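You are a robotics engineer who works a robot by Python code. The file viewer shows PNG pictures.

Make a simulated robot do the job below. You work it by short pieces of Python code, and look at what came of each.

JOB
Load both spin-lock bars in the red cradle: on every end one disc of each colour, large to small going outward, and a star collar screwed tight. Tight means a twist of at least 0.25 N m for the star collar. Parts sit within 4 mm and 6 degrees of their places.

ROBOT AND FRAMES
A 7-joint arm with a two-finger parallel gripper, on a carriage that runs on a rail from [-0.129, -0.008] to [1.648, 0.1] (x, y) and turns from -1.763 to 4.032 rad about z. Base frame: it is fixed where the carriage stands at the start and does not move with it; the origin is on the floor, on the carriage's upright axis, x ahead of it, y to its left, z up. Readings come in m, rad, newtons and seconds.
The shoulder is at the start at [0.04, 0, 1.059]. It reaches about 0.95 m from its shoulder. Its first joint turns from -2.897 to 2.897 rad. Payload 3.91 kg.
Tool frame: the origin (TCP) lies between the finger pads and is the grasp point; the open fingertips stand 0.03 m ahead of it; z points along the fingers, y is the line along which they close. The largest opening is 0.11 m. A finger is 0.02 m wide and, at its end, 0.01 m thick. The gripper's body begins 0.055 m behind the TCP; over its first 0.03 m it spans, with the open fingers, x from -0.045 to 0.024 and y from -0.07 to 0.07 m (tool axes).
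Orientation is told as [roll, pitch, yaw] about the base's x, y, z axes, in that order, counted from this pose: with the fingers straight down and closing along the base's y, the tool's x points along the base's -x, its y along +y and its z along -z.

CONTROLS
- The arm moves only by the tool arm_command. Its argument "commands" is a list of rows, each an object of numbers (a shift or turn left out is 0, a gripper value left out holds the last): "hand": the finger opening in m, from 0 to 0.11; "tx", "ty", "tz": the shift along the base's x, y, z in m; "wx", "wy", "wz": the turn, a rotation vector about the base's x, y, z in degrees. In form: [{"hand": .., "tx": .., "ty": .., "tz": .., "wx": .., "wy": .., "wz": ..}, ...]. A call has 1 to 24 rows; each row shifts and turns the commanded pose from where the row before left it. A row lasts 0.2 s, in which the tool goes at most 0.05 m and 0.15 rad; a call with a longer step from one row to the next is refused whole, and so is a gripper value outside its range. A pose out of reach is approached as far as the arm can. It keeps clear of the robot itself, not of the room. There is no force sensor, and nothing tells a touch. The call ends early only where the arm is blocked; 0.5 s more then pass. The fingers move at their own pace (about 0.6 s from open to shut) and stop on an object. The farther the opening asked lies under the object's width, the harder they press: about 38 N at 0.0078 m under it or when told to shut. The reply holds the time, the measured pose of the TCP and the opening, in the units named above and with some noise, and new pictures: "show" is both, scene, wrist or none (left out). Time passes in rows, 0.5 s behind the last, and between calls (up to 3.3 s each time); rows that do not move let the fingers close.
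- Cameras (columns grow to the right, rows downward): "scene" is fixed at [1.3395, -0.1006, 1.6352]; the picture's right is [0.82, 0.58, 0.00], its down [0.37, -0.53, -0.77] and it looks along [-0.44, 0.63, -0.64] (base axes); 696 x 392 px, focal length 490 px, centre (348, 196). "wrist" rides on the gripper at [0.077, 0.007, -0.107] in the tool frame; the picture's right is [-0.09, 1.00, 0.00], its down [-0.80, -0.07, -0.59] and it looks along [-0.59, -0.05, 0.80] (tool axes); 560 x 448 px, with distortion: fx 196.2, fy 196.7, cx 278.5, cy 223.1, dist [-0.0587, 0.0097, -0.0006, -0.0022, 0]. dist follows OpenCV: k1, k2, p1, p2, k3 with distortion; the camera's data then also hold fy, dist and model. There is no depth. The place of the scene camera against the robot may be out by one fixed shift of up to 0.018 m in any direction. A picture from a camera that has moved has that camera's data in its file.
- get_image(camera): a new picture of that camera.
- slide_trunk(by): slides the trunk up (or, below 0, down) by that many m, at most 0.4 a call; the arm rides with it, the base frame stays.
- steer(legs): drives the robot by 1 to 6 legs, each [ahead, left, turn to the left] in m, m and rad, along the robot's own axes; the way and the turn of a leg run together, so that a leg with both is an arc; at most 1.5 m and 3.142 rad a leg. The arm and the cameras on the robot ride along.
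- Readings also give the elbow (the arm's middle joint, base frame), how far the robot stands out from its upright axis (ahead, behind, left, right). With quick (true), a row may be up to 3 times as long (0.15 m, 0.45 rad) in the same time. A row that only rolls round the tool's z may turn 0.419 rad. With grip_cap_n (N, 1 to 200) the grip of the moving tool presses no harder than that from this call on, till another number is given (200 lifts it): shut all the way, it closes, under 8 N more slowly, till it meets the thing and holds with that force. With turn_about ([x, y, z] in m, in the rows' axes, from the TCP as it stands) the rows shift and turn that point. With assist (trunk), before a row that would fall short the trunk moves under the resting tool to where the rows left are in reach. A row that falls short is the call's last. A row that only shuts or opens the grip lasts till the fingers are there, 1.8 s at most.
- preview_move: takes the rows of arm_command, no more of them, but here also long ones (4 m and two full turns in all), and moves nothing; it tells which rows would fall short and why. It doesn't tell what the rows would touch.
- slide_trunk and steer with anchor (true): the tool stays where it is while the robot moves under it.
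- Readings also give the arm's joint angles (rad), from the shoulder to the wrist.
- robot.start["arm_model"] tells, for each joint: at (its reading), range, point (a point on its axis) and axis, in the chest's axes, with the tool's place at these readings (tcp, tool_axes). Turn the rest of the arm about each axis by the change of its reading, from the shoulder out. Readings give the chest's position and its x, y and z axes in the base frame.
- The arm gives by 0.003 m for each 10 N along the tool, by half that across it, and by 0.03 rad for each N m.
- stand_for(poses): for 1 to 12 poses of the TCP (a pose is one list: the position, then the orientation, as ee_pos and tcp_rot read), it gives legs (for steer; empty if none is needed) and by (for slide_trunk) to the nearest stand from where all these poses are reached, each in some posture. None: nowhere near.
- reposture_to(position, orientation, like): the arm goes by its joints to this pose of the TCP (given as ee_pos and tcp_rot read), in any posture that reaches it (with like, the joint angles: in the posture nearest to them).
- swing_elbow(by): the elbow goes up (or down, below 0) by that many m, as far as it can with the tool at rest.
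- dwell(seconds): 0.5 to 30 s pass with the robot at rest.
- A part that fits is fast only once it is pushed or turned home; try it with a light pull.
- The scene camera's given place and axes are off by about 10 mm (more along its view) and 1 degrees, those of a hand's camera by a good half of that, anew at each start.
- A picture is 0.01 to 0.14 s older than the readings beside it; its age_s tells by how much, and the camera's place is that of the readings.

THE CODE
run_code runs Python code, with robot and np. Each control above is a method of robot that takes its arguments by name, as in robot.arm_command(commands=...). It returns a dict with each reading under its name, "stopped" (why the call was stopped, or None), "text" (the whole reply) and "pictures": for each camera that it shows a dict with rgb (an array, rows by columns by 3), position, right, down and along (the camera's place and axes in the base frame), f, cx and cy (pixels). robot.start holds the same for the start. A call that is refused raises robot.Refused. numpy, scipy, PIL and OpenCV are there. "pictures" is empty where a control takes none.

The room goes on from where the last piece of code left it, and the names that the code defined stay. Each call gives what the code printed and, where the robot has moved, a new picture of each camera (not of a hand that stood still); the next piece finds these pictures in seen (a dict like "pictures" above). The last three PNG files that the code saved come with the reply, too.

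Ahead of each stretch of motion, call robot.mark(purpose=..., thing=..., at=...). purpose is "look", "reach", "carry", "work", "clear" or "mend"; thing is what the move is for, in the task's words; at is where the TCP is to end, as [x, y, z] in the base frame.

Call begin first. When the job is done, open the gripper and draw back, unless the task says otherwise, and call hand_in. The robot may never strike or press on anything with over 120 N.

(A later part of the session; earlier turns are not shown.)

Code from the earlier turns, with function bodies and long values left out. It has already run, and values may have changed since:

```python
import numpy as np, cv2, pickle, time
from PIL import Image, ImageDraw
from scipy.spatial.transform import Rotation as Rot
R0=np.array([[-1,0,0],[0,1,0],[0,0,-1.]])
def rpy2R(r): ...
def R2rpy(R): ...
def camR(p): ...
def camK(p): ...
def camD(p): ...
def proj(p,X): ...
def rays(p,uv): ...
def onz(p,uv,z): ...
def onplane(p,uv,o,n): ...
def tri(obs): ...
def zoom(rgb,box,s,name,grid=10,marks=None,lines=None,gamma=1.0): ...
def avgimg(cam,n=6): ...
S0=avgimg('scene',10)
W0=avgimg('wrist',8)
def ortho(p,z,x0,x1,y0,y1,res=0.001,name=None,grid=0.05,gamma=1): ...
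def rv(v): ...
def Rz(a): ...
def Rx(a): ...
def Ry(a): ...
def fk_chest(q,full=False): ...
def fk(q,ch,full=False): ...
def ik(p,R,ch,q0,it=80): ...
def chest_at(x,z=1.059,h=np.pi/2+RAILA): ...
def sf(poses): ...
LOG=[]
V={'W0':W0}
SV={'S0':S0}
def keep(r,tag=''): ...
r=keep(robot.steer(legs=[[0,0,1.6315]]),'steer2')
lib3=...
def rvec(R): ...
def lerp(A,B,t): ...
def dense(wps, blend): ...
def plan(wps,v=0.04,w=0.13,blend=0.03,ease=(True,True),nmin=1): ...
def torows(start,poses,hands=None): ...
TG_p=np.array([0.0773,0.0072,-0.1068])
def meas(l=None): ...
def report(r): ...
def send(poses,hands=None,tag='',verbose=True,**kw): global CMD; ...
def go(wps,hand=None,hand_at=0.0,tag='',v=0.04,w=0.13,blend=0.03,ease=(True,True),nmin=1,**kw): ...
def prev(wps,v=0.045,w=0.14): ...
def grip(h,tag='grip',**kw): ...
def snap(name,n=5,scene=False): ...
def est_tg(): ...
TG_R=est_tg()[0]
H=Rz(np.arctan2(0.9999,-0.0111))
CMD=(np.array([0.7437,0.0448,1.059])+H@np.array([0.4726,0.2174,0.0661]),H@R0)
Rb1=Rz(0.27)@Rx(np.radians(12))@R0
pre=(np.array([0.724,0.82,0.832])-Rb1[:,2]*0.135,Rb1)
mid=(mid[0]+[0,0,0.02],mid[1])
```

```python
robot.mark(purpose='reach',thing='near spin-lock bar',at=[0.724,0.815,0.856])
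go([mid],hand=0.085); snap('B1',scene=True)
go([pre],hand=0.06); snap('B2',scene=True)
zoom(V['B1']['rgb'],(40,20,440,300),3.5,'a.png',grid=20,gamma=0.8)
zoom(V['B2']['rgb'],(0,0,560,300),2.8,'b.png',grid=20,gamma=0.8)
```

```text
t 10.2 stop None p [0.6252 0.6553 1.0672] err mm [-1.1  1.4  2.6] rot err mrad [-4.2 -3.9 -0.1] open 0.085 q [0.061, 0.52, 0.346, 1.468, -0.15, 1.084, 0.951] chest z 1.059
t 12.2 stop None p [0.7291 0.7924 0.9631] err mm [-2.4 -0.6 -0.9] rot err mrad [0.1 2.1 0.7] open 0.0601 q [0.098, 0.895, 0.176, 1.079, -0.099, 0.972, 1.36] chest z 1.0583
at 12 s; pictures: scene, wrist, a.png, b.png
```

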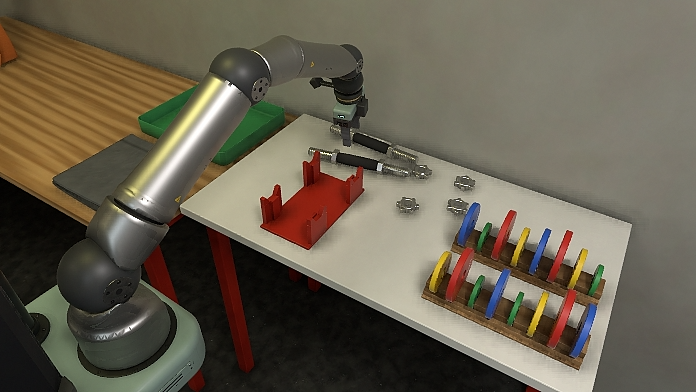

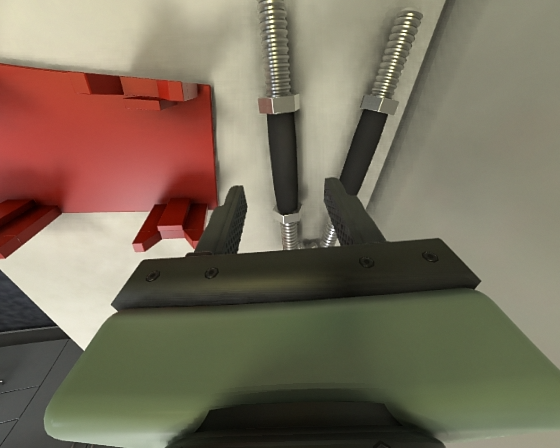

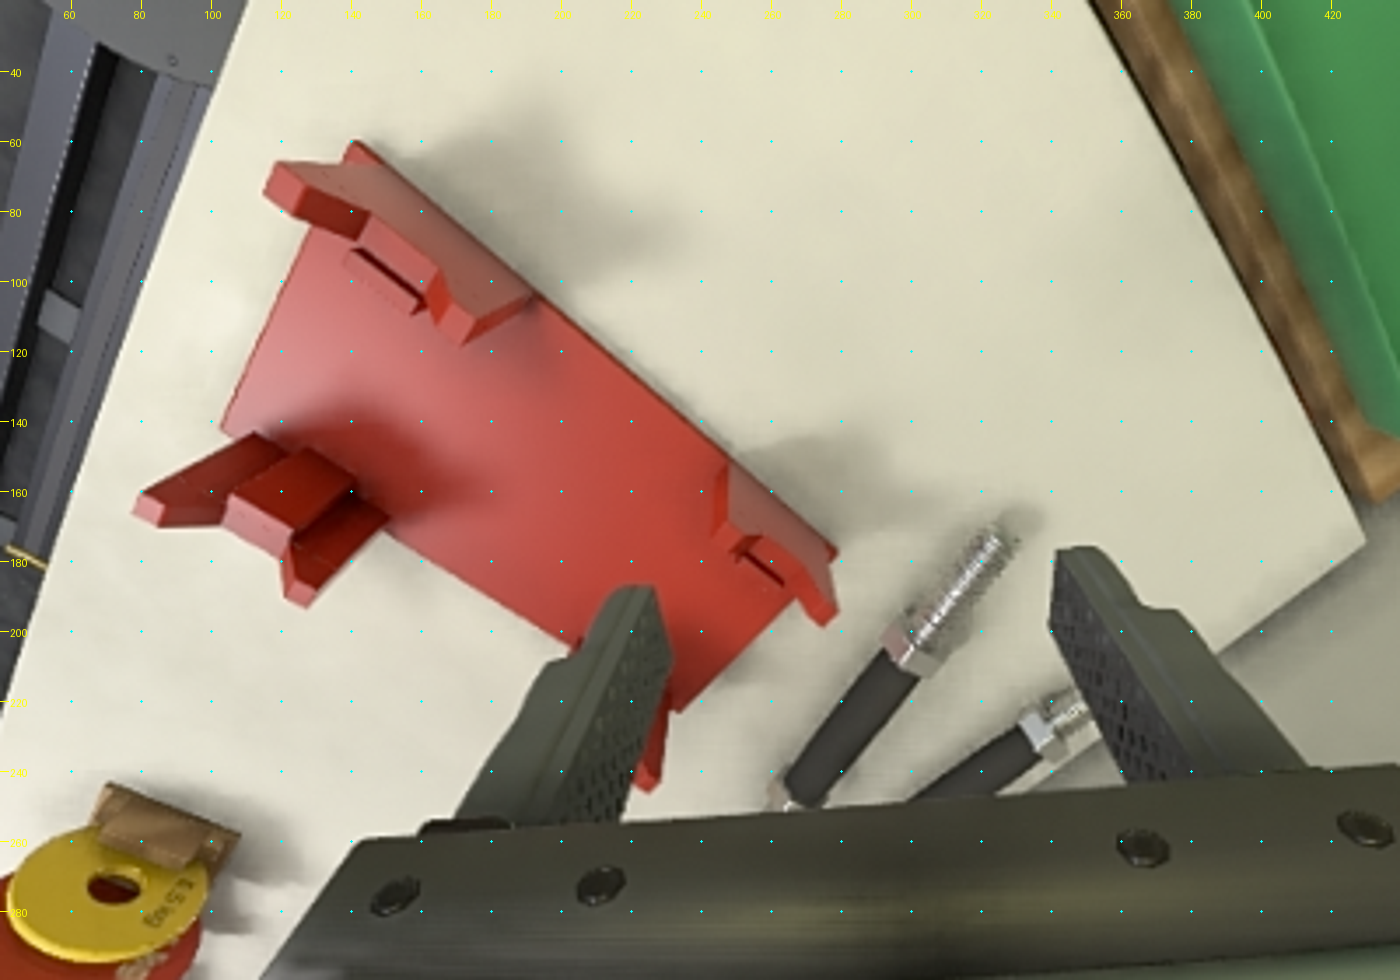

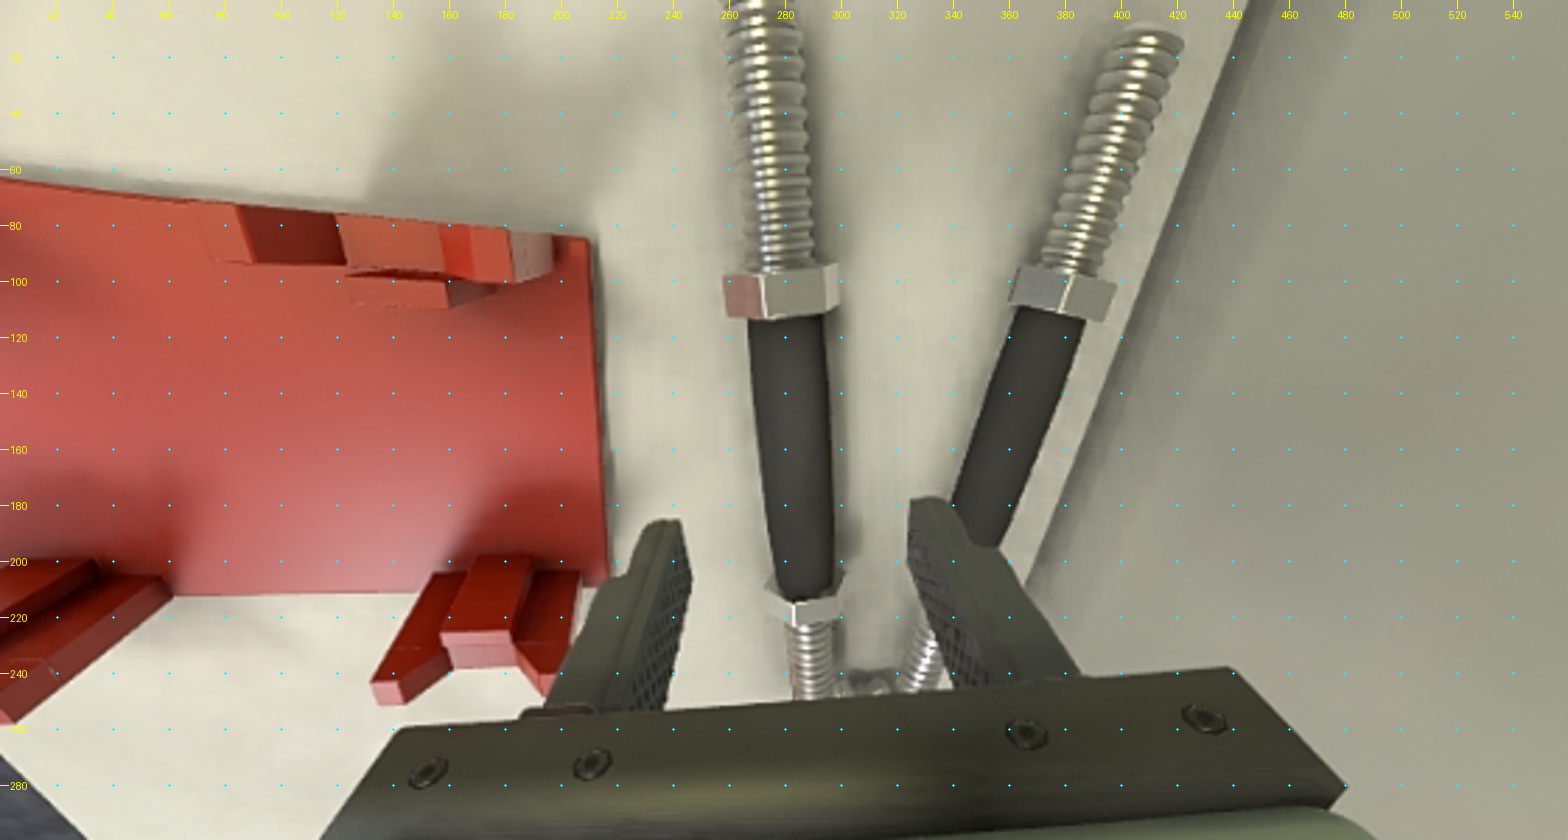

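```python
lib4=r'''
from scipy.ndimage import map_coordinates, gaussian_filter1d
class Geo:
    def __init__(s): s.X=[]; s.T=[]; s.tag=[]; s.sol=[]
    def seg(s,a,b,n,tag,m=0.12):
        a=np.asarray(a,float); b=np.asarray(b,float); t=np.linspace(m,1-m,n)[:,None] if n>1 else np.array([[0.5]])
        s.X.append(a+(b-a)*t); s.T.append(np.repeat((b-a)[None],n,0)); s.tag+=[tag]*n
    def circ(s,c,e1,e2,r,n,tag):
        a=(np.arange(n)+0.5)*2*np.pi/n; ca=np.cos(a)[:,None]; sa=np.sin(a)[:,None]
        s.X.append(c+r*(ca*e1+sa*e2)); s.T.append(-sa*e1+ca*e2); s.tag+=[tag]*n
    def sil(s,a,b,r,C,n,tag,m=0.1):
        ax=(b-a)/np.linalg.norm(b-a); d=C-a; d=d-ax*(d@ax); L=np.linalg.norm(d); d=d/L; e=np.cross(ax,d)
        k=min(r/L,0.99)
        for sg in (-1,1):
            o=r*(k*d+sg*np.sqrt(1-k*k)*e); s.seg(a+o,b+o,n,tag,m)
    def prism(s,o,M,poly,u0,u1):
        # poly (v,z) counter-clockwise, extruded along first axis of M
        s.sol.append((o,M,np.array(poly,float),min(u0,u1),max(u0,u1)))
    def cyl(s,o,M,r,u0,u1,n=24):
        a=np.arange(n)*2*np.pi/n; s.prism(o,M,np.stack([r*np.cos(a),r*np.sin(a)],1),u0,u1)
    def box(s,o,M,u0,u1,v0,v1,z0,z1):
        v0,v1=min(v0,v1),max(v0,v1); s.prism(o,M,[(v0,z0),(v1,z0),(v1,z1),(v0,z1)],u0,u1)
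    def arr(s): return np.concatenate(s.X),np.concatenate(s.T)
def hidden(X,C,sols,eps=0.0003):
    h=np.zeros(len(X),bool)
    for o,M,poly,u0,u1 in sols:
        e=np.roll(poly,-1,0)-poly; 
        if np.sum(poly[:,0]*np.roll(poly[:,1],-1)-poly[:,1]*np.roll(poly[:,0],-1))<0: e=-e
        n=np.stack([e[:,1],-e[:,0]],1); n/=np.linalg.norm(n,axis=1,keepdims=True)+1e-12
        A=np.r_[np.c_[np.zeros(len(n)),n],[[1,0,0],[-1,0,0]]]; b=np.r_[np.sum(n*poly,1),u1,-u0]-eps
        Xl=(X-o)@M; Cl=(C-o)@M; f0=Xl@A.T-b; df=(Cl-Xl)@A.T
        with np.errstate(divide='ignore',invalid='ignore'): t=-f0/df
        lo=np.where(df<0,t,0).max(1); hi=np.where(df>0,t,1).min(1)
        h|=(np.maximum(lo,0)<np.minimum(hi,1))
    return h
def g_table(G,P):
    M=Rz(P['t_a']); o=np.array([P['t_x'],P['t_y'],P['zt']]); W=lambda u,v,z=0:o+M@[u,v,z]
    G.seg(W(0,0),W(P['t_l'],0),40,'tab',0.02); G.seg(W(0,0),W(0,P['t_w']),24,'tab',0.03)
    G.seg(W(0,P['t_w']),W(P['t_l'],P['t_w']),30,'tab',0.02); G.seg(W(P['t_l'],0),W(P['t_l'],P['t_w']),20,'tab',0.03)
def g_cradle(G,P):
    M=Rz(P['c_a']); o=np.array([P['c_x'],P['c_y'],P['zt']]); W=lambda u,v,z:o+M@np.array([u,v,z])
    bu,bv,bt=P['bu'],P['bv'],P['bt']; G.box(o,M,-bu,bu,-bv,bv,0,bt)
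    for sg in (-1,1):
        G.seg(W(sg*bu,-bv,bt),W(sg*bu,bv,bt),24,'crbase',0.03); G.seg(W(-bu,sg*bv,bt),W(bu,sg*bv,bt),14,'crbase',0.05)
        G.seg(W(sg*bu,-bv,0),W(sg*bu,bv,0),24,'crlow',0.03); G.seg(W(-bu,sg*bv,0),W(bu,sg*bv,0),14,'crlow',0.05)
    pw,ph,nh,nb,nt=P['pw'],P['ph'],P['nh'],P['nb'],P['nt']
    prof=[(-pw,bt),(-pw,ph),(-nt,ph),(-nb,nh),(nb,nh),(nt,ph),(pw,ph),(pw,bt)]; ns=[6,1,3,3,3,1,6]
    for su in (-1,1):
        for sv in (-1,1):
            v0=sv*P['sv']; u0=su*P['pu0']; u1=su*P['pu1']
            for u in (u0,u1):
                for k in range(7): G.seg(W(u,v0+prof[k][0],prof[k][1]),W(u,v0+prof[k+1][0],prof[k+1][1]),ns[k],'cr',0.2)
            for k in range(1,7): G.seg(W(u0,v0+prof[k][0],prof[k][1]),W(u1,v0+prof[k][0],prof[k][1]),2,'cr',0.33)
            G.box(o,M,u0,u1,v0-pw,v0+pw,0,nh)
            for sg in (-1,1): G.prism(o,M,[(v0+sg*nb,nh),(v0+sg*nb,nh-0.01),(v0+sg*pw,nh-0.01),(v0+sg*pw,ph),(v0+sg*nt,ph)],u0,u1)
            lu=su*P['lu']; l1=su*P['l1']; lw=P['lw']; lh=P['lh']; G.box(o,M,lu,l1,v0-lw,v0+lw,0,lh)
            G.seg(W(lu,v0-lw,lh),W(lu,v0+lw,lh),3,'ledge',0.2); G.seg(W(l1,v0-lw,lh),W(l1,v0+lw,lh),3,'ledge',0.2)
            for sg in (-1,1):
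                G.seg(W(lu,v0+sg*lw,bt),W(lu,v0+sg*lw,lh),5,'ledge',0.15); G.seg(W(lu,v0+sg*lw,lh),W(l1,v0+sg*lw,lh),1,'ledge')
def g_bar(G,P,o,M,C,tag):
    W=lambda u,v,z:o+M@np.array([u,v,z]); h0,h1,hr,Rh=P['h0'],P['h1'],P['hr'],P['af']/np.sqrt(3)
    G.sil(W(-h0,0,0),W(h0,0,0),hr,C,14,tag+'h',0.1); G.cyl(o,M,hr,-h0,h0)
    hx=[(Rh*np.cos(k*np.pi/3),Rh*np.sin(k*np.pi/3)) for k in range(6)]
    for su in (-1,1):
        G.prism(o,M,hx,su*h0,su*h1); G.cyl(o,M,P['tr'],su*h1,su*P['bl'])
        for k in range(6):
            a,b=hx[k],hx[(k+1)%6]
            for u in (h0,h1): G.seg(W(su*u,*a),W(su*u,*b),2,tag+'x',0.3)
            G.seg(W(su*h0,*a),W(su*h1,*a),2,tag+'x',0.33)
        G.sil(W(su*h1,0,0),W(su*P['bl'],0,0),P['tr'],C,10,tag+'t',0.12)
        G.circ(W(su*P['bl'],0,0),M[:,1],M[:,2],P['tr']-0.001,16,tag+'e')
def g_disc(G,P,o,M,col,C,tag):
    R=P['R'+col]; t=P['T'+col]/2; G.cyl(o,M,R,-t,t,32)
    for su in (-1,1):
        G.circ(o+M[:,0]*su*t,M[:,1],M[:,2],R,56,tag+'r')
        G.circ(o+M[:,0]*su*t,M[:,1],M[:,2],P['hole'],14,tag+'o')
    G.sil(o-M[:,0]*t,o+M[:,0]*t,R,C,3,tag+'s',0.3)
def g_fingers(G,P,p,R,op,edges=True):
    fw,ft,tz=P['fw'],P['ft'],P['tz']
    for sy in (-1,1):
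        y=sy*(op/2+P['fo']); W=lambda x,yy,z:p+R@np.array([x,yy,z])
        if edges:
            G.seg(W(-fw,y,tz-0.003),W(-fw,y,-0.03),12,'fback',0.05)
            G.seg(W(fw,y,tz-0.003),W(fw,y,-0.03),12,'ffront',0.05)
            G.seg(W(-fw,y,tz),W(fw,y,tz),5,'ftip',0.2)
        G.box(p,R,-fw,fw,y,y+sy*ft,-0.06,tz); G.box(p,R,-fw-0.001,fw+0.001,y+sy*0.002,y+sy*0.017,-0.06,0.009)
BODY=np.array([(40,448),(40,400),(100,312),(107,300),(120,268),(132,252),(160,251),(300,245),(438,233),(462,238),(484,278),(560,345),(560,448)],np.int32)
BODYM=np.zeros((448,560),np.uint8); cv2.fillPoly(BODYM,[BODY],1)
def viewcam(P,name):
    # returns calibrated camera dict and tool pose
    kind,k=name.split(':')
    if kind=='S':
        p=SV[k]; R=rv([P['sr0'],P['sr1'],P['sr2']])@camR(p); C=p['position']+[P['st0'],P['st1'],P['st2']]; tool=None
        c=dict(p); c['f']=p['f']*(1+P['sf']); c['cx']=p['cx']-0.5; c['cy']=p['cy']-0.5
    else:
        p=V[k]; tp,tR=p['tool']; d=[P.get('v_%s_%d'%(k,i),0.) for i in range(6)]
        tp=tp+d[:3]; tR=rv(d[3:])@tR; tool=(tp,tR)
        C=tp+tR@(TG_p+[P['ht0'],P['ht1'],P['ht2']]); R=tR@rv([P['hr0'],P['hr1'],P['hr2']])@TG_R
        c=dict(p); c['f']=p['f']*(1+P['wf']); c['fy']=p['fy']*(1+P['wf']); c['cx']=p['cx']+P['wcx']; c['cy']=p['cy']+P['wcy']
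    c['position']=C; c['right'],c['down'],c['along']=R.T; c['toolc']=tool
    return c
def camR(p):
    M=np.stack([p['right'],p['down'],p['along']],1)
    if 'toolc' in p: return M
    u,_,vt=np.linalg.svd(M); return u@vt
def findedges(c,G,rad,use,minstr=6):
    X,T=G.arr(); C=c['position']; tags=np.array(G.tag)
    ok=((X-C)@c['along']>0.02); d=(X-C); ok&=(d@c['along'])/np.linalg.norm(d,axis=1)>0.42
    uv=proj(c,X); Tn=T/np.linalg.norm(T,axis=1,keepdims=True); t=proj(c,X+Tn*1e-4)-uv; tl=np.linalg.norm(t,axis=1); t/=tl[:,None]+1e-12; n=np.stack([-t[:,1],t[:,0]],1)
    Hh,Ww=c['rgb'].shape[:2]; ok&=(uv[:,0]>4)&(uv[:,0]<Ww-5)&(uv[:,1]>4)&(uv[:,1]<Hh-5)
    if c['toolc'] is not None: ok&=BODYM[np.clip(uv[:,1],0,447).astype(int),np.clip(uv[:,0],0,559).astype(int)]==0
    for b in c.get('masks',[]): ok&=~((uv[:,0]>b[0])&(uv[:,0]<b[2])&(uv[:,1]>b[1])&(uv[:,1]<b[3]))
    i=np.where(ok)[0]; ok[i]=~hidden(X[i],C,G.sol)
    vis=ok.copy()
    ok&=np.array([use(x) for x in tags]); i=np.where(ok)[0]
    if len(i)==0: return dict(i=i,uv=uv[i],n=n[i],w=np.zeros(0),vis=vis,all=uv,tags=tags[i],t=t)
    ss=np.arange(-rad-1.5,rad+1.5001,0.125); prof=0
    for o in (-0.8,0,0.8):
        Q=uv[i,None,:]+ss[None,:,None]*n[i,None,:]+o*t[i,None,:]
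        prof=prof+np.stack([map_coordinates(c['rgb'][...,k].astype(float),[Q[...,1],Q[...,0]],order=1,mode='nearest') for k in range(3)],-1)/3
    g=np.linalg.norm(gaussian_filter1d(prof,4.0,axis=1,order=1),axis=2)*8
    pk=np.zeros_like(g,bool); pk[:,1:-1]=(g[:,1:-1]>=g[:,:-2])&(g[:,1:-1]>g[:,2:]); pk&=np.abs(ss)[None]<=rad
    sc=np.where(pk,g*np.exp(-0.5*(ss[None]/(0.8*rad))**2),0); j=np.clip(sc.argmax(1),1,len(ss)-2); r=np.arange(len(i))
    a,b,cc=g[r,j-1],g[r,j],g[r,j+1]; off=ss[j]+0.125*np.clip(0.5*(a-cc)/(a-2*b+cc-1e-12),-1,1)
    good=(sc[r,j]>0)&(b>minstr); w=np.clip(b/25,0.3,1)
    i=i[good]
    return dict(i=i,uv=uv[i]+off[good,None]*n[i],n=n[i],w=w[good],vis=vis,all=uv,tags=tags[i],t=t)
def fit(P,PR,views,build,free,rads=(3,2,1.5),use=lambda n,t:True,wt=lambda n,t:1.0,pts=None,vfree=True,verbose=True,vsig=(0.0006,0.0009),nit=2):
    P=dict(P); free=list(free); pri={k:PR[k] for k in free}
    for nm in views:
        if nm[0]=='W' and vfree:
            for i in range(6):
                k='v_%s_%d'%(nm[2:],i); P.setdefault(k,0.); free.append(k); pri[k]=(0.,vsig[0] if i<3 else vsig[1])
    idx={k:i for i,k in enumerate(free)}; sig=np.array([pri[k][1] for k in free]); mu=np.array([pri[k][0] for k in free])
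    class Rec(dict):
        def __getitem__(s,k): s.used.add(k); return dict.__getitem__(s,k)
        def get(s,k,d=None): s.used.add(k); return dict.get(s,k,d)
    def res(Pq,nm,E):
        c=viewcam(Pq,nm); out=[]
        if E is not None and len(E['i']):
            X,_=build(Pq,nm,c).arr(); out.append(np.sum((proj(c,X[E['i']])-E['uv'])*E['n'],1))
        for (n2,f,uv,w) in (pts or []):
            if n2==nm: out.append(proj(c,f(Pq,c))[0]-uv)
        return np.concatenate(out) if out else np.zeros(0)
    for rad in rads:
        Es={}; Ws={}
        for nm in views:
            E=None; w=[]
            if rad:
                c=viewcam(P,nm); E=findedges(c,build(P,nm,c),rad,lambda t:use(nm,t)); w.append(E['w']*np.array([wt(nm,t) for t in E['tags']]))
            for (n2,f,uv,ww) in (pts or []):
                if n2==nm: w.append([ww,ww])
            Es[nm]=E; Ws[nm]=np.concatenate(w) if w else np.zeros(0)
        Js={}; r0={}
        for it in range(nit):
          for nm in views:
            Q=Rec(P); Q.used=set(); r0[nm]=res(Q,nm,Es[nm]); J=np.zeros((len(r0[nm]),len(free)))
            if it==0 or not rad:
                for k in Q.used:
                    if k in idx:
                        Q2=dict(P); h=1e-5 if pri[k][1]<0.2 else 1e-3; Q2[k]+=h; J[:,idx[k]]=(res(Q2,nm,Es[nm])-r0[nm])/h
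                Js[nm]=J
          J=np.concatenate([Js[n] for n in views]); r=np.concatenate([r0[n] for n in views]); w=np.concatenate([Ws[n] for n in views])/0.5
          x=np.array([P[k] for k in free]); dx=np.zeros(len(x)); cs=max(0.35,0.2*rad) if rad else 3
          for k in range(15):
            rw=w*w/(1+((r+J@dx)/(cs if k>1 else 3*cs))**2)
            A=(J*rw[:,None]).T@J+np.diag(1/sig**2); dx=-np.linalg.solve(A,(J*rw[:,None]).T@r+(x-mu)/sig**2)
          for k in free: P[k]+=dx[idx[k]]
    sd=np.sqrt(np.diag(np.linalg.inv(A))); 
    if verbose:
        for nm in views:
            rr=res(P,nm,Es[nm]); print(nm,len(rr),'med %.2f'%(np.median(np.abs(rr)) if len(rr) else 0), np.round([P.get('v_%s_%d'%(nm[2:],i),0)*1e3 for i in range(6)],1) if nm[0]=='W' else '')
        print('; '.join('%s %.2f±%.2f'%(k,P[k]*1e3,sd[idx[k]]*1e3) for k in free if not k.startswith('v_')))
    return P,Es
def overlay(P,nm,build,box,s,name,E=None,gamma=0.8,grid=20):
    c=viewcam(P,nm); F=findedges(c,build(P,nm,c),1,lambda t:False); im=zoom(c['rgb'],box,s,None,grid=grid,gamma=gamma); d=ImageDraw.Draw(im)
    T=lambda u:((u[0]-box[0]+.5)*s,(u[1]-box[1]+.5)*s)
    for u,t in zip(F['all'][F['vis']],F['t'][F['vis']]): d.line([T(u-t*0.7),T(u+t*0.7)],fill=(0,255,255),width=1)
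    if E is not None:
        for u in E['uv']: x,y=T(u); d.point([(x,y),(x+1,y),(x,y+1),(x+1,y+1)],fill=(255,0,255))
    if name: im.save(name)
    return im
'''
open('lib4.py','w').write(lib4); exec(lib4)
PR=dict(ht0=(0,.006),ht1=(0,.006),ht2=(0,.006),hr0=(0,.01),hr1=(0,.01),hr2=(0,.01),st0=(0,.015),st1=(0,.015),st2=(0,.015),sr0=(0,.015),sr1=(0,.015),sr2=(0,.015),sf=(0,.003),wf=(0,.003),wcx=(0,.4),wcy=(0,.4),
 zt=(.813,.02),t_x=(.448,.02),t_y=(.422,.02),t_a=(.058,.03),t_l=(.985,.03),t_w=(.537,.03),
 c_x=(.734,.02),c_y=(.611,.02),c_a=(.055,.03),bu=(.072,.01),bv=(.127,.01),bt=(.004,.002),pw=(.03,.01),ph=(.085,.02),nh=(.06,.02),nb=(.012,.01),nt=(.024,.01),sv=(.09,.02),pu0=(.06,.01),pu1=(.072,.01),lu=(.052,.01),l1=(.059,.01),lw=(.011,.01),lh=(.064,.02),
 h0=(.06,.01),h1=(.072,.01),hr=(.014,.005),af=(.036,.01),tr=(.0125,.003),bl=(.146,.01),b1x=(.724,.02),b1y=(.82,.02),b1a=(.27,.05),b2x=(.707,.02),b2y=(.917,.02),b2a=(.01,.05),
 fw=(.01,.0005),ft=(.01,.001),tz=(.03,.0005),fo=(0,.0003))
P={k:v[0] for k,v in PR.items()}
zoom(V['B1']['rgb'],(70,50,290,250),6.5,'a.png',grid=10,gamma=0.8)
zoom(V['B2']['rgb'],(50,60,230,260),7,'b.png',grid=10,gamma=0.8)
zoom(V['B2']['rgb'],(220,0,440,260),5.5,'c.png',grid=10,gamma=0.7)
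```

```text
at 12 s; pictures: a.png, b.png, c.png
```

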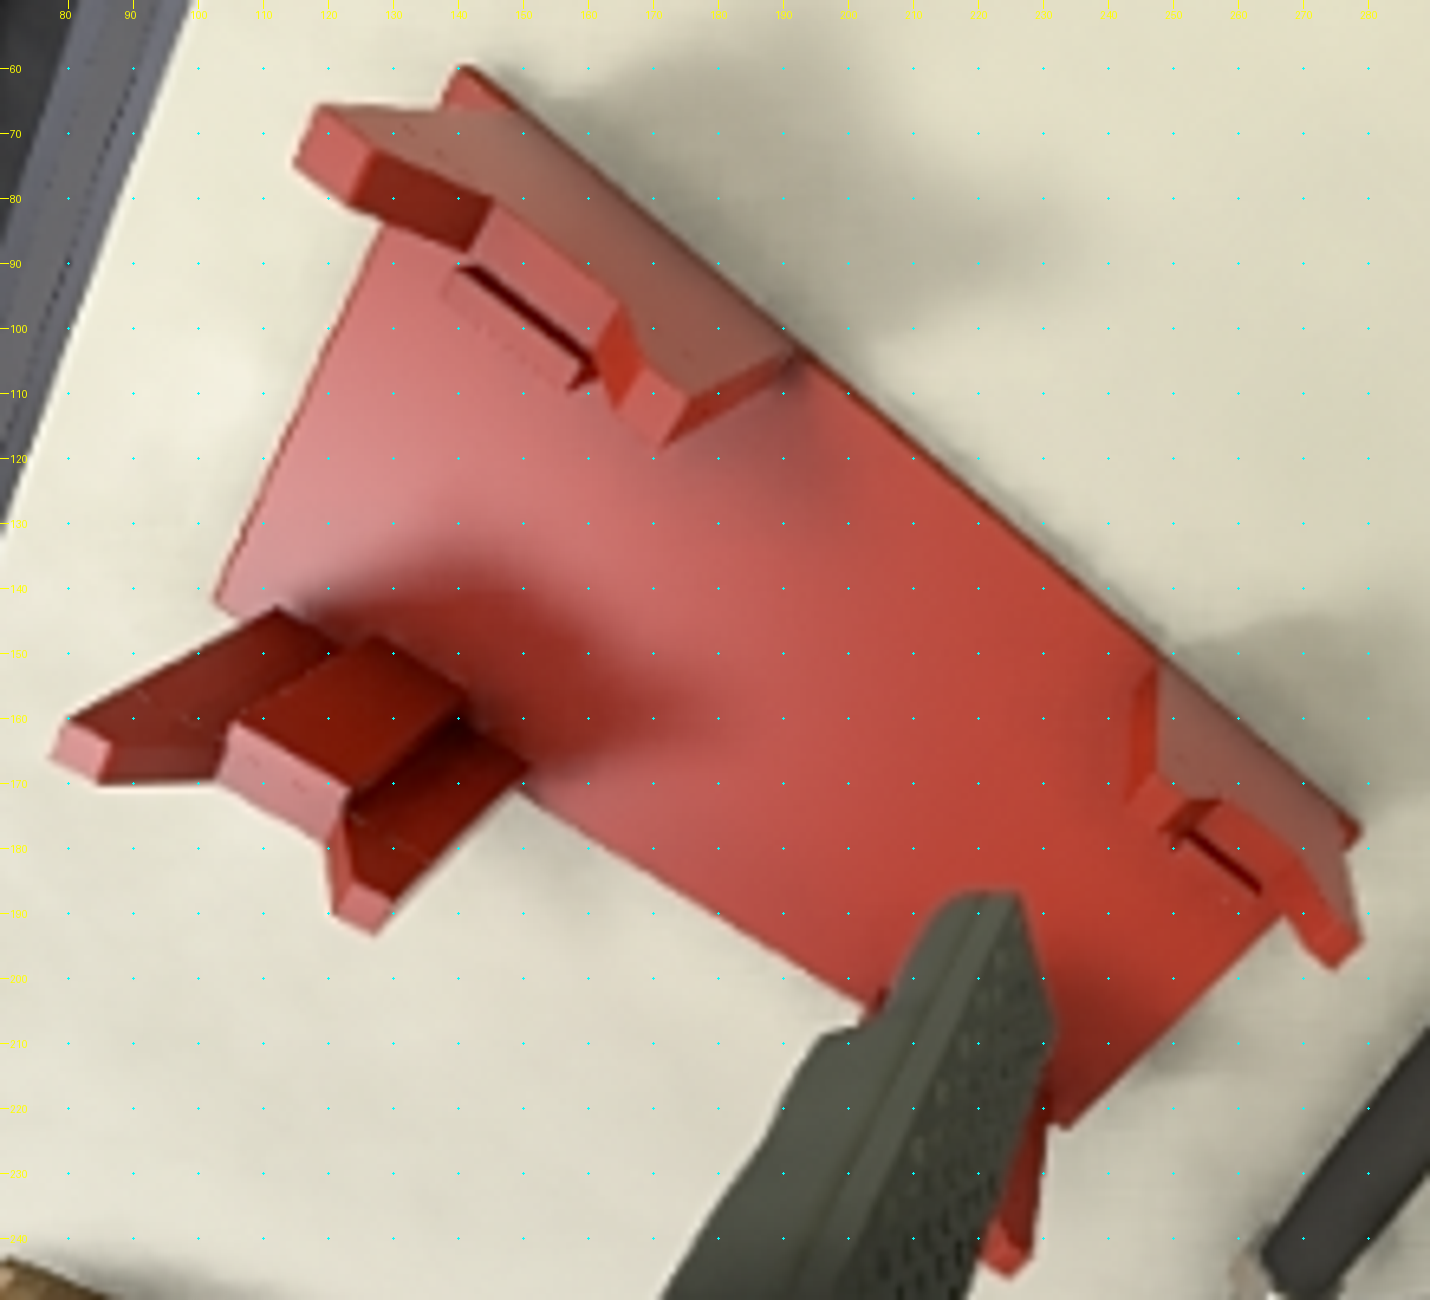

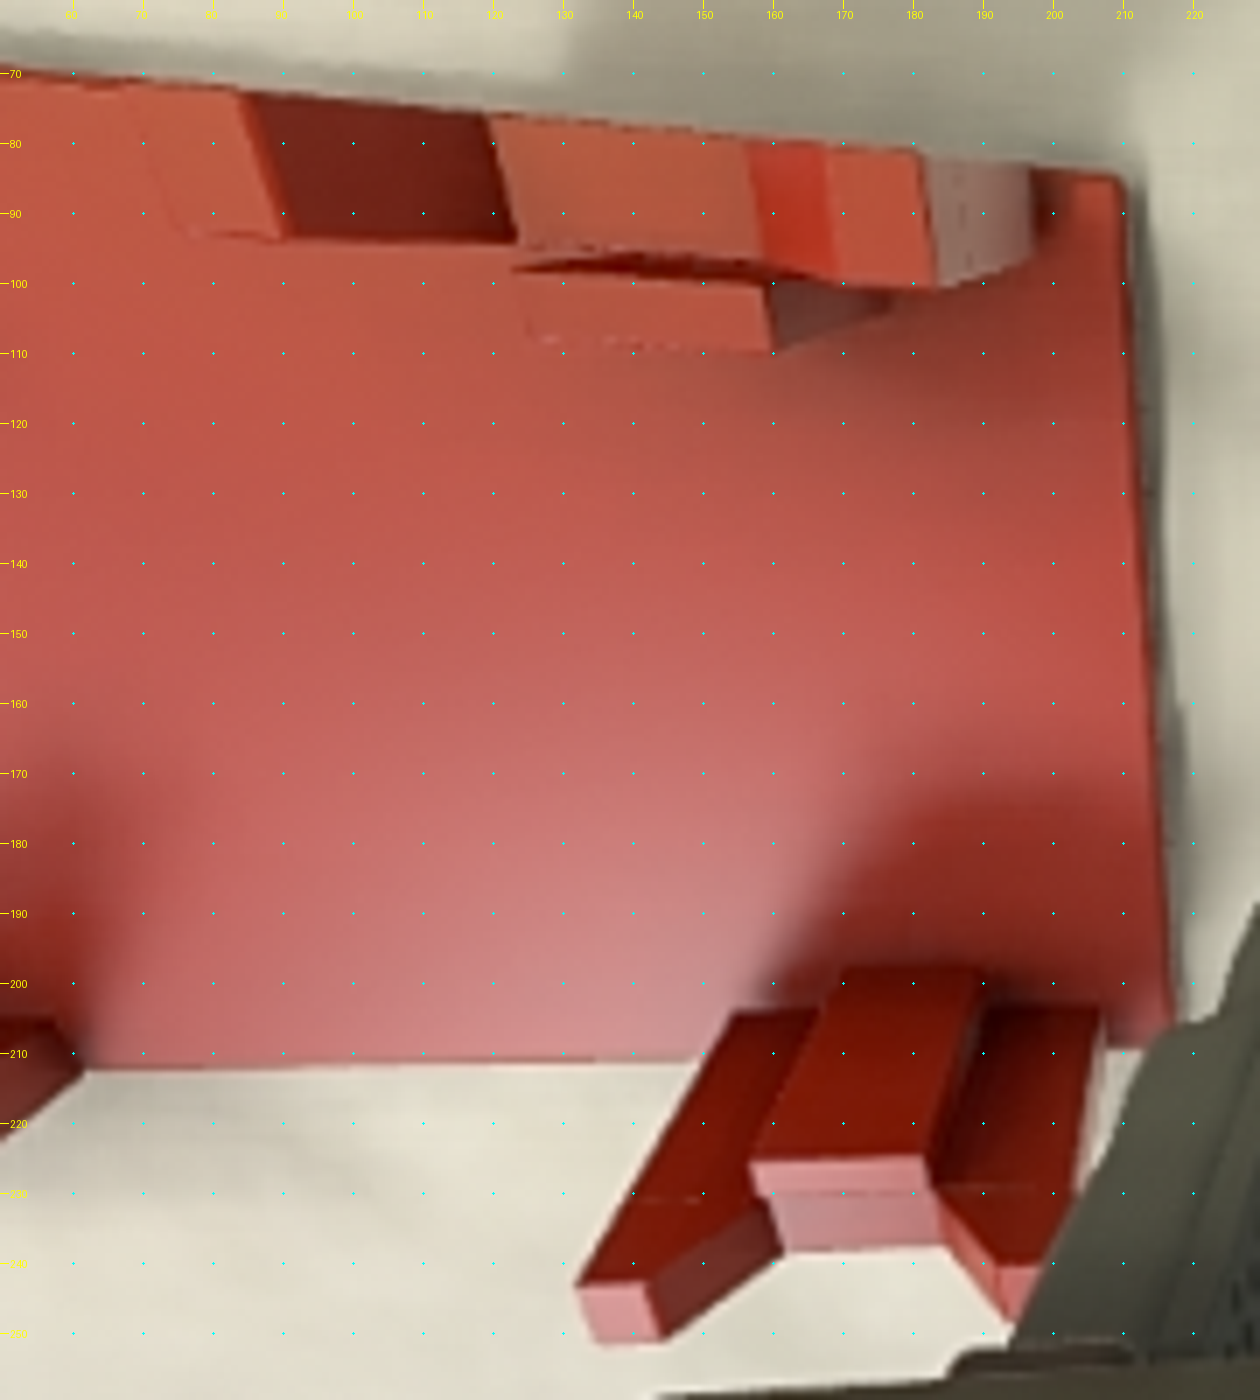

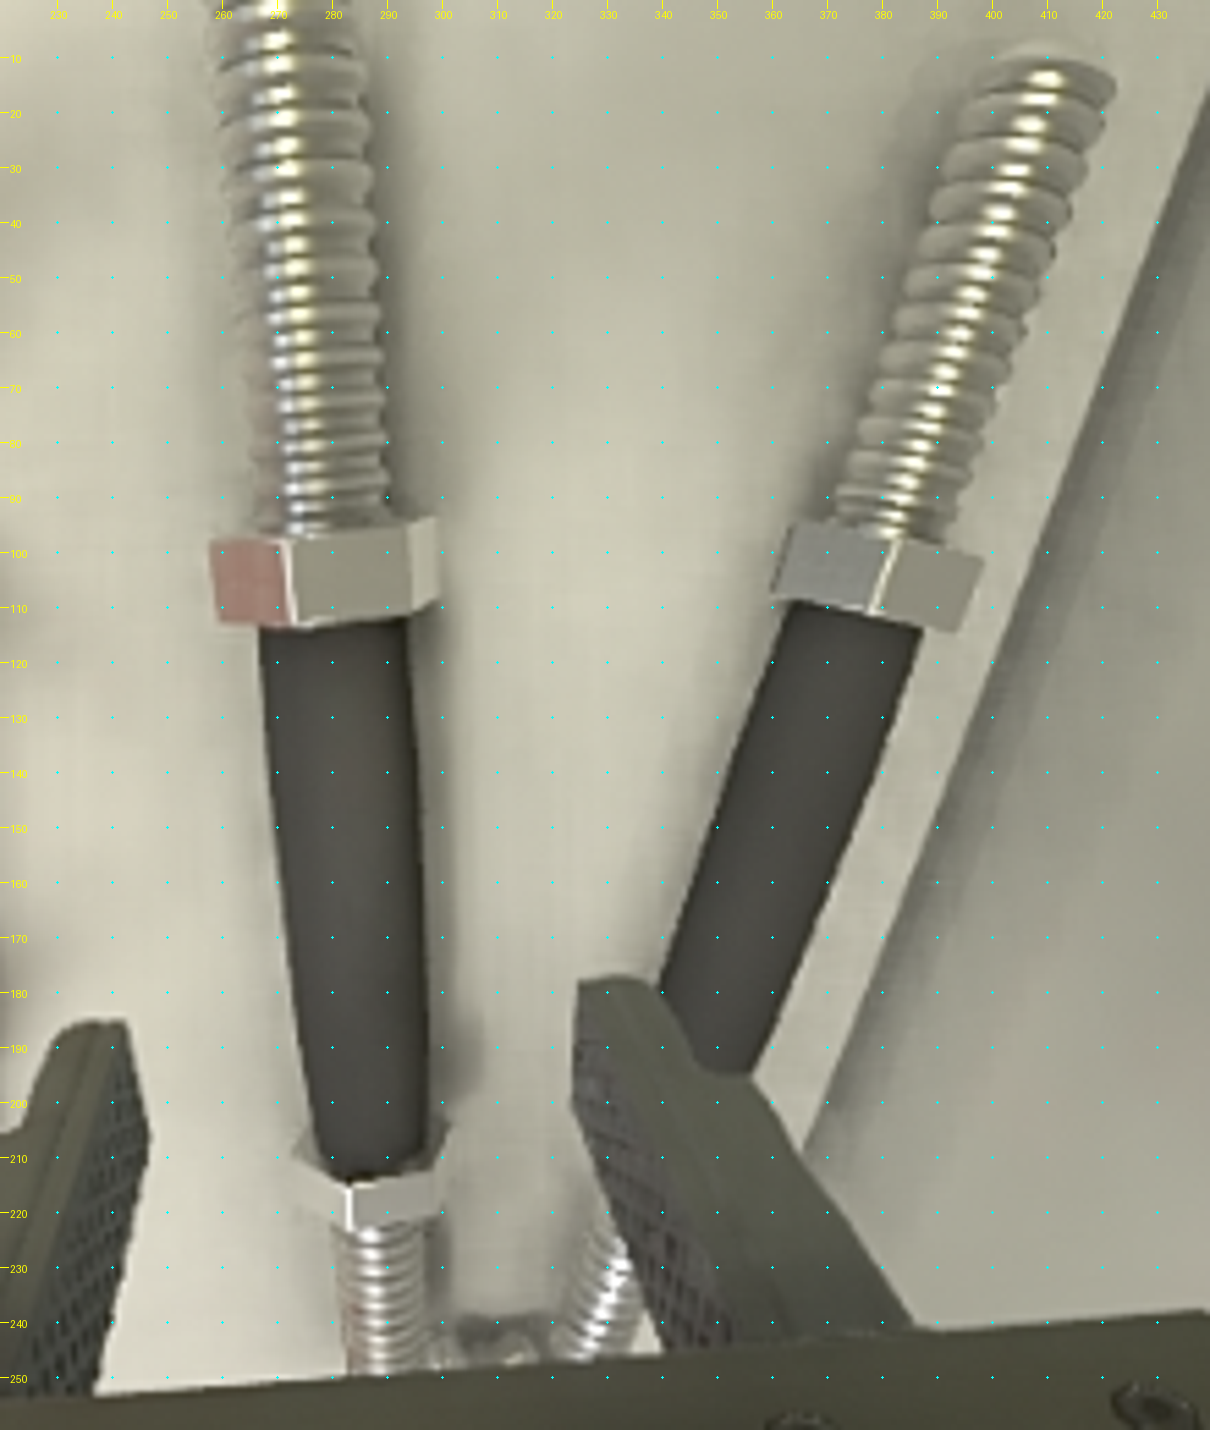

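```python
def CR(expr):
    code=compile(expr,'e','eval')
    def f(P,c):
        for k in code.co_names: P[k]
        return np.array([P['c_x'],P['c_y'],P['zt']])+Rz(P['c_a'])@np.array(eval(code,{},dict(P)))
    return f
def TB(a,b): return lambda P,c: np.array([P['t_x'],P['t_y'],P['zt']])+Rz(P['t_a'])@np.array([a*P['t_l'],b*P['t_w'],0])
def BH(k,su,h,sv): return lambda P,c: np.array([P[k+'x'],P[k+'y'],P['zt']+P['af']/2])+Rz(P[k+'a'])@np.array([su*P[h],sv*P['af']/np.sqrt(3)/2,P['af']/2])
def BE(k,su): return lambda P,c: np.array([P[k+'x'],P[k+'y'],P['zt']+P['af']/2])+Rz(P[k+'a'])@np.array([su*P['bl'],0,0])
def FG(sx,sy): return lambda P,c: c['toolc'][0]+c['toolc'][1]@np.array([sx*P['fw'],sy*c['opening']/2,P['tz']])
pts=[]
def add(n,f,u,v,w=0.7): pts.append((n,f,np.array([u,v],float),w))
for e,u,v in [('-bu,-bv,bt',141,60),('bu,-bv,bt',102.5,142),('-bu,bv,bt',278,177.5),('bu,bv,bt',233,223),('-pu1,-sv-pw,ph',118.5,66),('-pu0,-sv-pw,ph',114.5,74.5),('-pu1,-sv-nt,ph',128,72.5),('-pu0,-sv-nt,ph',123,81),('-pu1,-sv-nb,nh',145.5,80),('-pu0,-sv-nb,nh',141.5,88),('-pu1,-sv+nb,nh',165,96),('-pu1,-sv+pw,ph',175.5,111),('-pu0,-sv+pw,ph',171,118),('pu0,-sv-pw,ph',80,160.5),('pu1,-sv-pw,ph',77.5,166),('pu0,-sv+pw,ph',129.5,188),('pu1,-sv+pw,ph',127,193.5),('lu,-sv-lw,lh',106,160.5),('lu,-sv+lw,lh',123.5,171),('-pu1,sv+pw,ph',279,194),('-pu0,sv+pw,ph',274.5,198.5)]: add('W:B1',CR(e),u,v)
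for e,u,v in [('-pu1,sv+pw,ph',181,81.5),('-pu0,sv+pw,ph',183,100.5),('-pu1,sv-nb,nh',119.5,76),('-pu0,sv-nb,nh',123,94),('-pu1,sv+nb,nh',156.5,79.5),('-lu,sv+lw,lh',160,109.5),('-l1,sv+lw,lh',159,100.5),('pu0,sv-pw,ph',132,243),('pu1,sv-pw,ph',134.5,251),('pu0,sv-nt,ph',141.5,242.5),('pu1,sv-nb,nh',161.5,238),('pu1,sv+nb,nh',184.5,237.5),('lu,sv-lw,lh',156.5,225.5),('lu,sv+lw,lh',181.5,224.5),('-bu,bv,bt',209.5,85)]: add('W:B2',CR(e),u,v)
for e,u,v in [('-bu,-bv,bt',201.5,112.5),('bu,-bv,bt',132.5,126.5),('-bu,bv,bt',239.5,222.5),('pu1,-sv-pw,ph',107,144.5)]: add('W:A2',CR(e),u-(10 if False else 0),v,0.0)
for e,u,v in [('-bu,-bv,bt',259.5,225.8),('bu,-bv,bt',308,248.5),('bu,bv,bt',364,189)]: add('S:S0',CR(e),u,v)
for e,u,v in [('-bu,bv,bt',491.5,194)]: add('W:W0',CR(e),u,v)
add('W:W0',TB(0,0),385,107); add('S:S0',TB(0,0),180,205.5); add('W:A2',TB(0,0),312.5,60); add('W:B1',TB(0,1),429.5,174); add('S:S0',TB(0,1),304,113.5); add('S:S0',TB(1,1),631.5,224); add('W:A2',TB(1,1),59.5,295)
add('W:A2',CR('-bu,-bv,bt'),191.5,112.5); add('W:A2',CR('bu,-bv,bt'),122.5,126.5)
for k,su,h,sv,u,v in [('b1',-1,'h1',-1,271.5,97.5),('b1',-1,'h1',1,293.5,95.5),('b1',-1,'h0',-1,273,113),('b1',-1,'h0',1,294.5,111),('b1',1,'h0',-1,283,215),('b1',1,'h1',-1,283,223),('b1',1,'h0',1,298.5,213),('b2',-1,'h1',-1,382.5,98),('b2',-1,'h0',-1,378,111),('b2',-1,'h1',1,398.5,101),('b2',-1,'h0',1,393.5,114.5)]: add('W:B2',BH(k,su,h,sv),u,v)
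add('S:S0',BE('b2',-1),331,128,0.3); add('S:S0',BE('b2',1),416,160,0.3); add('S:S0',BE('b1',-1),309,151,0.3); add('W:B2',BE('b2',-1),409.5,13,0.3)
for n,L in (('W:W0',[(1,-1,210,188.5),(-1,-1,217,209),(1,1,357.5,175),(-1,1,354.5,197.5)]),('W:B2',[(1,-1,242.5,185.5),(-1,-1,246.5,206.5),(1,1,325,178),(-1,1,323.5,200)])):
    for sx,sy,u,v in L: add(n,FG(sx,sy),u,v)
pts=[p for p in pts if p[3]>0]
def build0(P,nm,c):
    G=Geo(); g_table(G,P); g_cradle(G,P)
    for k in ('b1','b2'): g_bar(G,P,np.array([P[k+'x'],P[k+'y'],P['zt']+P['af']/2]),Rz(P[k+'a']),c['position'],k)
    if c['toolc'] is not None: g_fingers(G,P,*c['toolc'],c['opening'])
    return G
views=['S:S0','W:W0','W:A2','W:B1','W:B2']
P={k:v[0] for k,v in PR.items()}
t0=time.time(); P,Es=fit(P,PR,views,build0,PR.keys(),rads=(0,0),pts=pts,nit=3); print(time.time()-t0)
overlay(P,'W:B1',build0,(60,40,440,270),3.8,'a.png'); overlay(P,'W:B2',build0,(0,0,450,270),3.3,'b.png'); overlay(P,'S:S0',build0,(240,100,440,260),7,'c.png')
```

```text
S:S0 18 med 0.17 
W:W0 12 med 0.17 [ 0.   0.2  0.1  0.2 -0.   0. ]
W:A2 8 med 0.11 [-0.  -0.2  0.1 -0.1 -0.1 -0. ]
W:B1 44 med 0.19 [-0.   0.  -0.2  0.   0.1 -0.1]
W:B2 62 med 0.20 [-0.  -0.1  0.  -0.1 -0.1  0.1]
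ht0 -6.69±0.58; ht1 -6.07±0.41; ht2 3.21±0.86; hr0 -6.62±1.94; hr1 -1.31±3.02; hr2 5.78±2.13; st0 14.88±6.78; st1 -11.42±6.45; st2 9.38±6.79; sr0 7.48±5.06; sr1 -3.73±4.09; sr2 0.92±4.23; sf -1.05±2.92; wf -0.53±2.46; wcx -79.88±379.14; wcy -8.28±380.25; zt 815.28±1.98; t_x 458.10±1.05; t_y 419.76±1.02; t_a 60.46±2.74; t_l 999.67±4.77; t_w 547.41±2.48; c_x 746.60±0.76; c_y 612.25±0.69; c_a 60.50±2.64; bu 71.72±0.51; bv 129.19±0.57; bt 5.42±1.32; pw 31.74±0.27; ph 84.62±1.61; nh 65.55±1.70; nb 11.95±0.23; nt 22.99±0.40; sv 85.10±0.36; pu0 61.22±0.40; pu1 71.86±0.43; lu 52.79±0.49; l1 58.67±0.59; lw 11.85±0.29; lh 68.30±1.74; h0 60.50±0.60; h1 73.65±0.70; hr 14.00±5.00; af 37.70±0.80; tr 12.50±3.00; bl 148.75±1.54; b1x 736.05±0.91; b1y 824.88±0.95; b1a 265.68±5.46; b2x 718.85±0.98; b2y 926.51±1.94; b2a 20.47±15.74; fw 9.35±0.20; ft 10.00±1.00; tz 29.99±0.50; fo 0.00±0.30
1.9681715965270996
at 12 s; pictures: a.png, b.png, c.png
```

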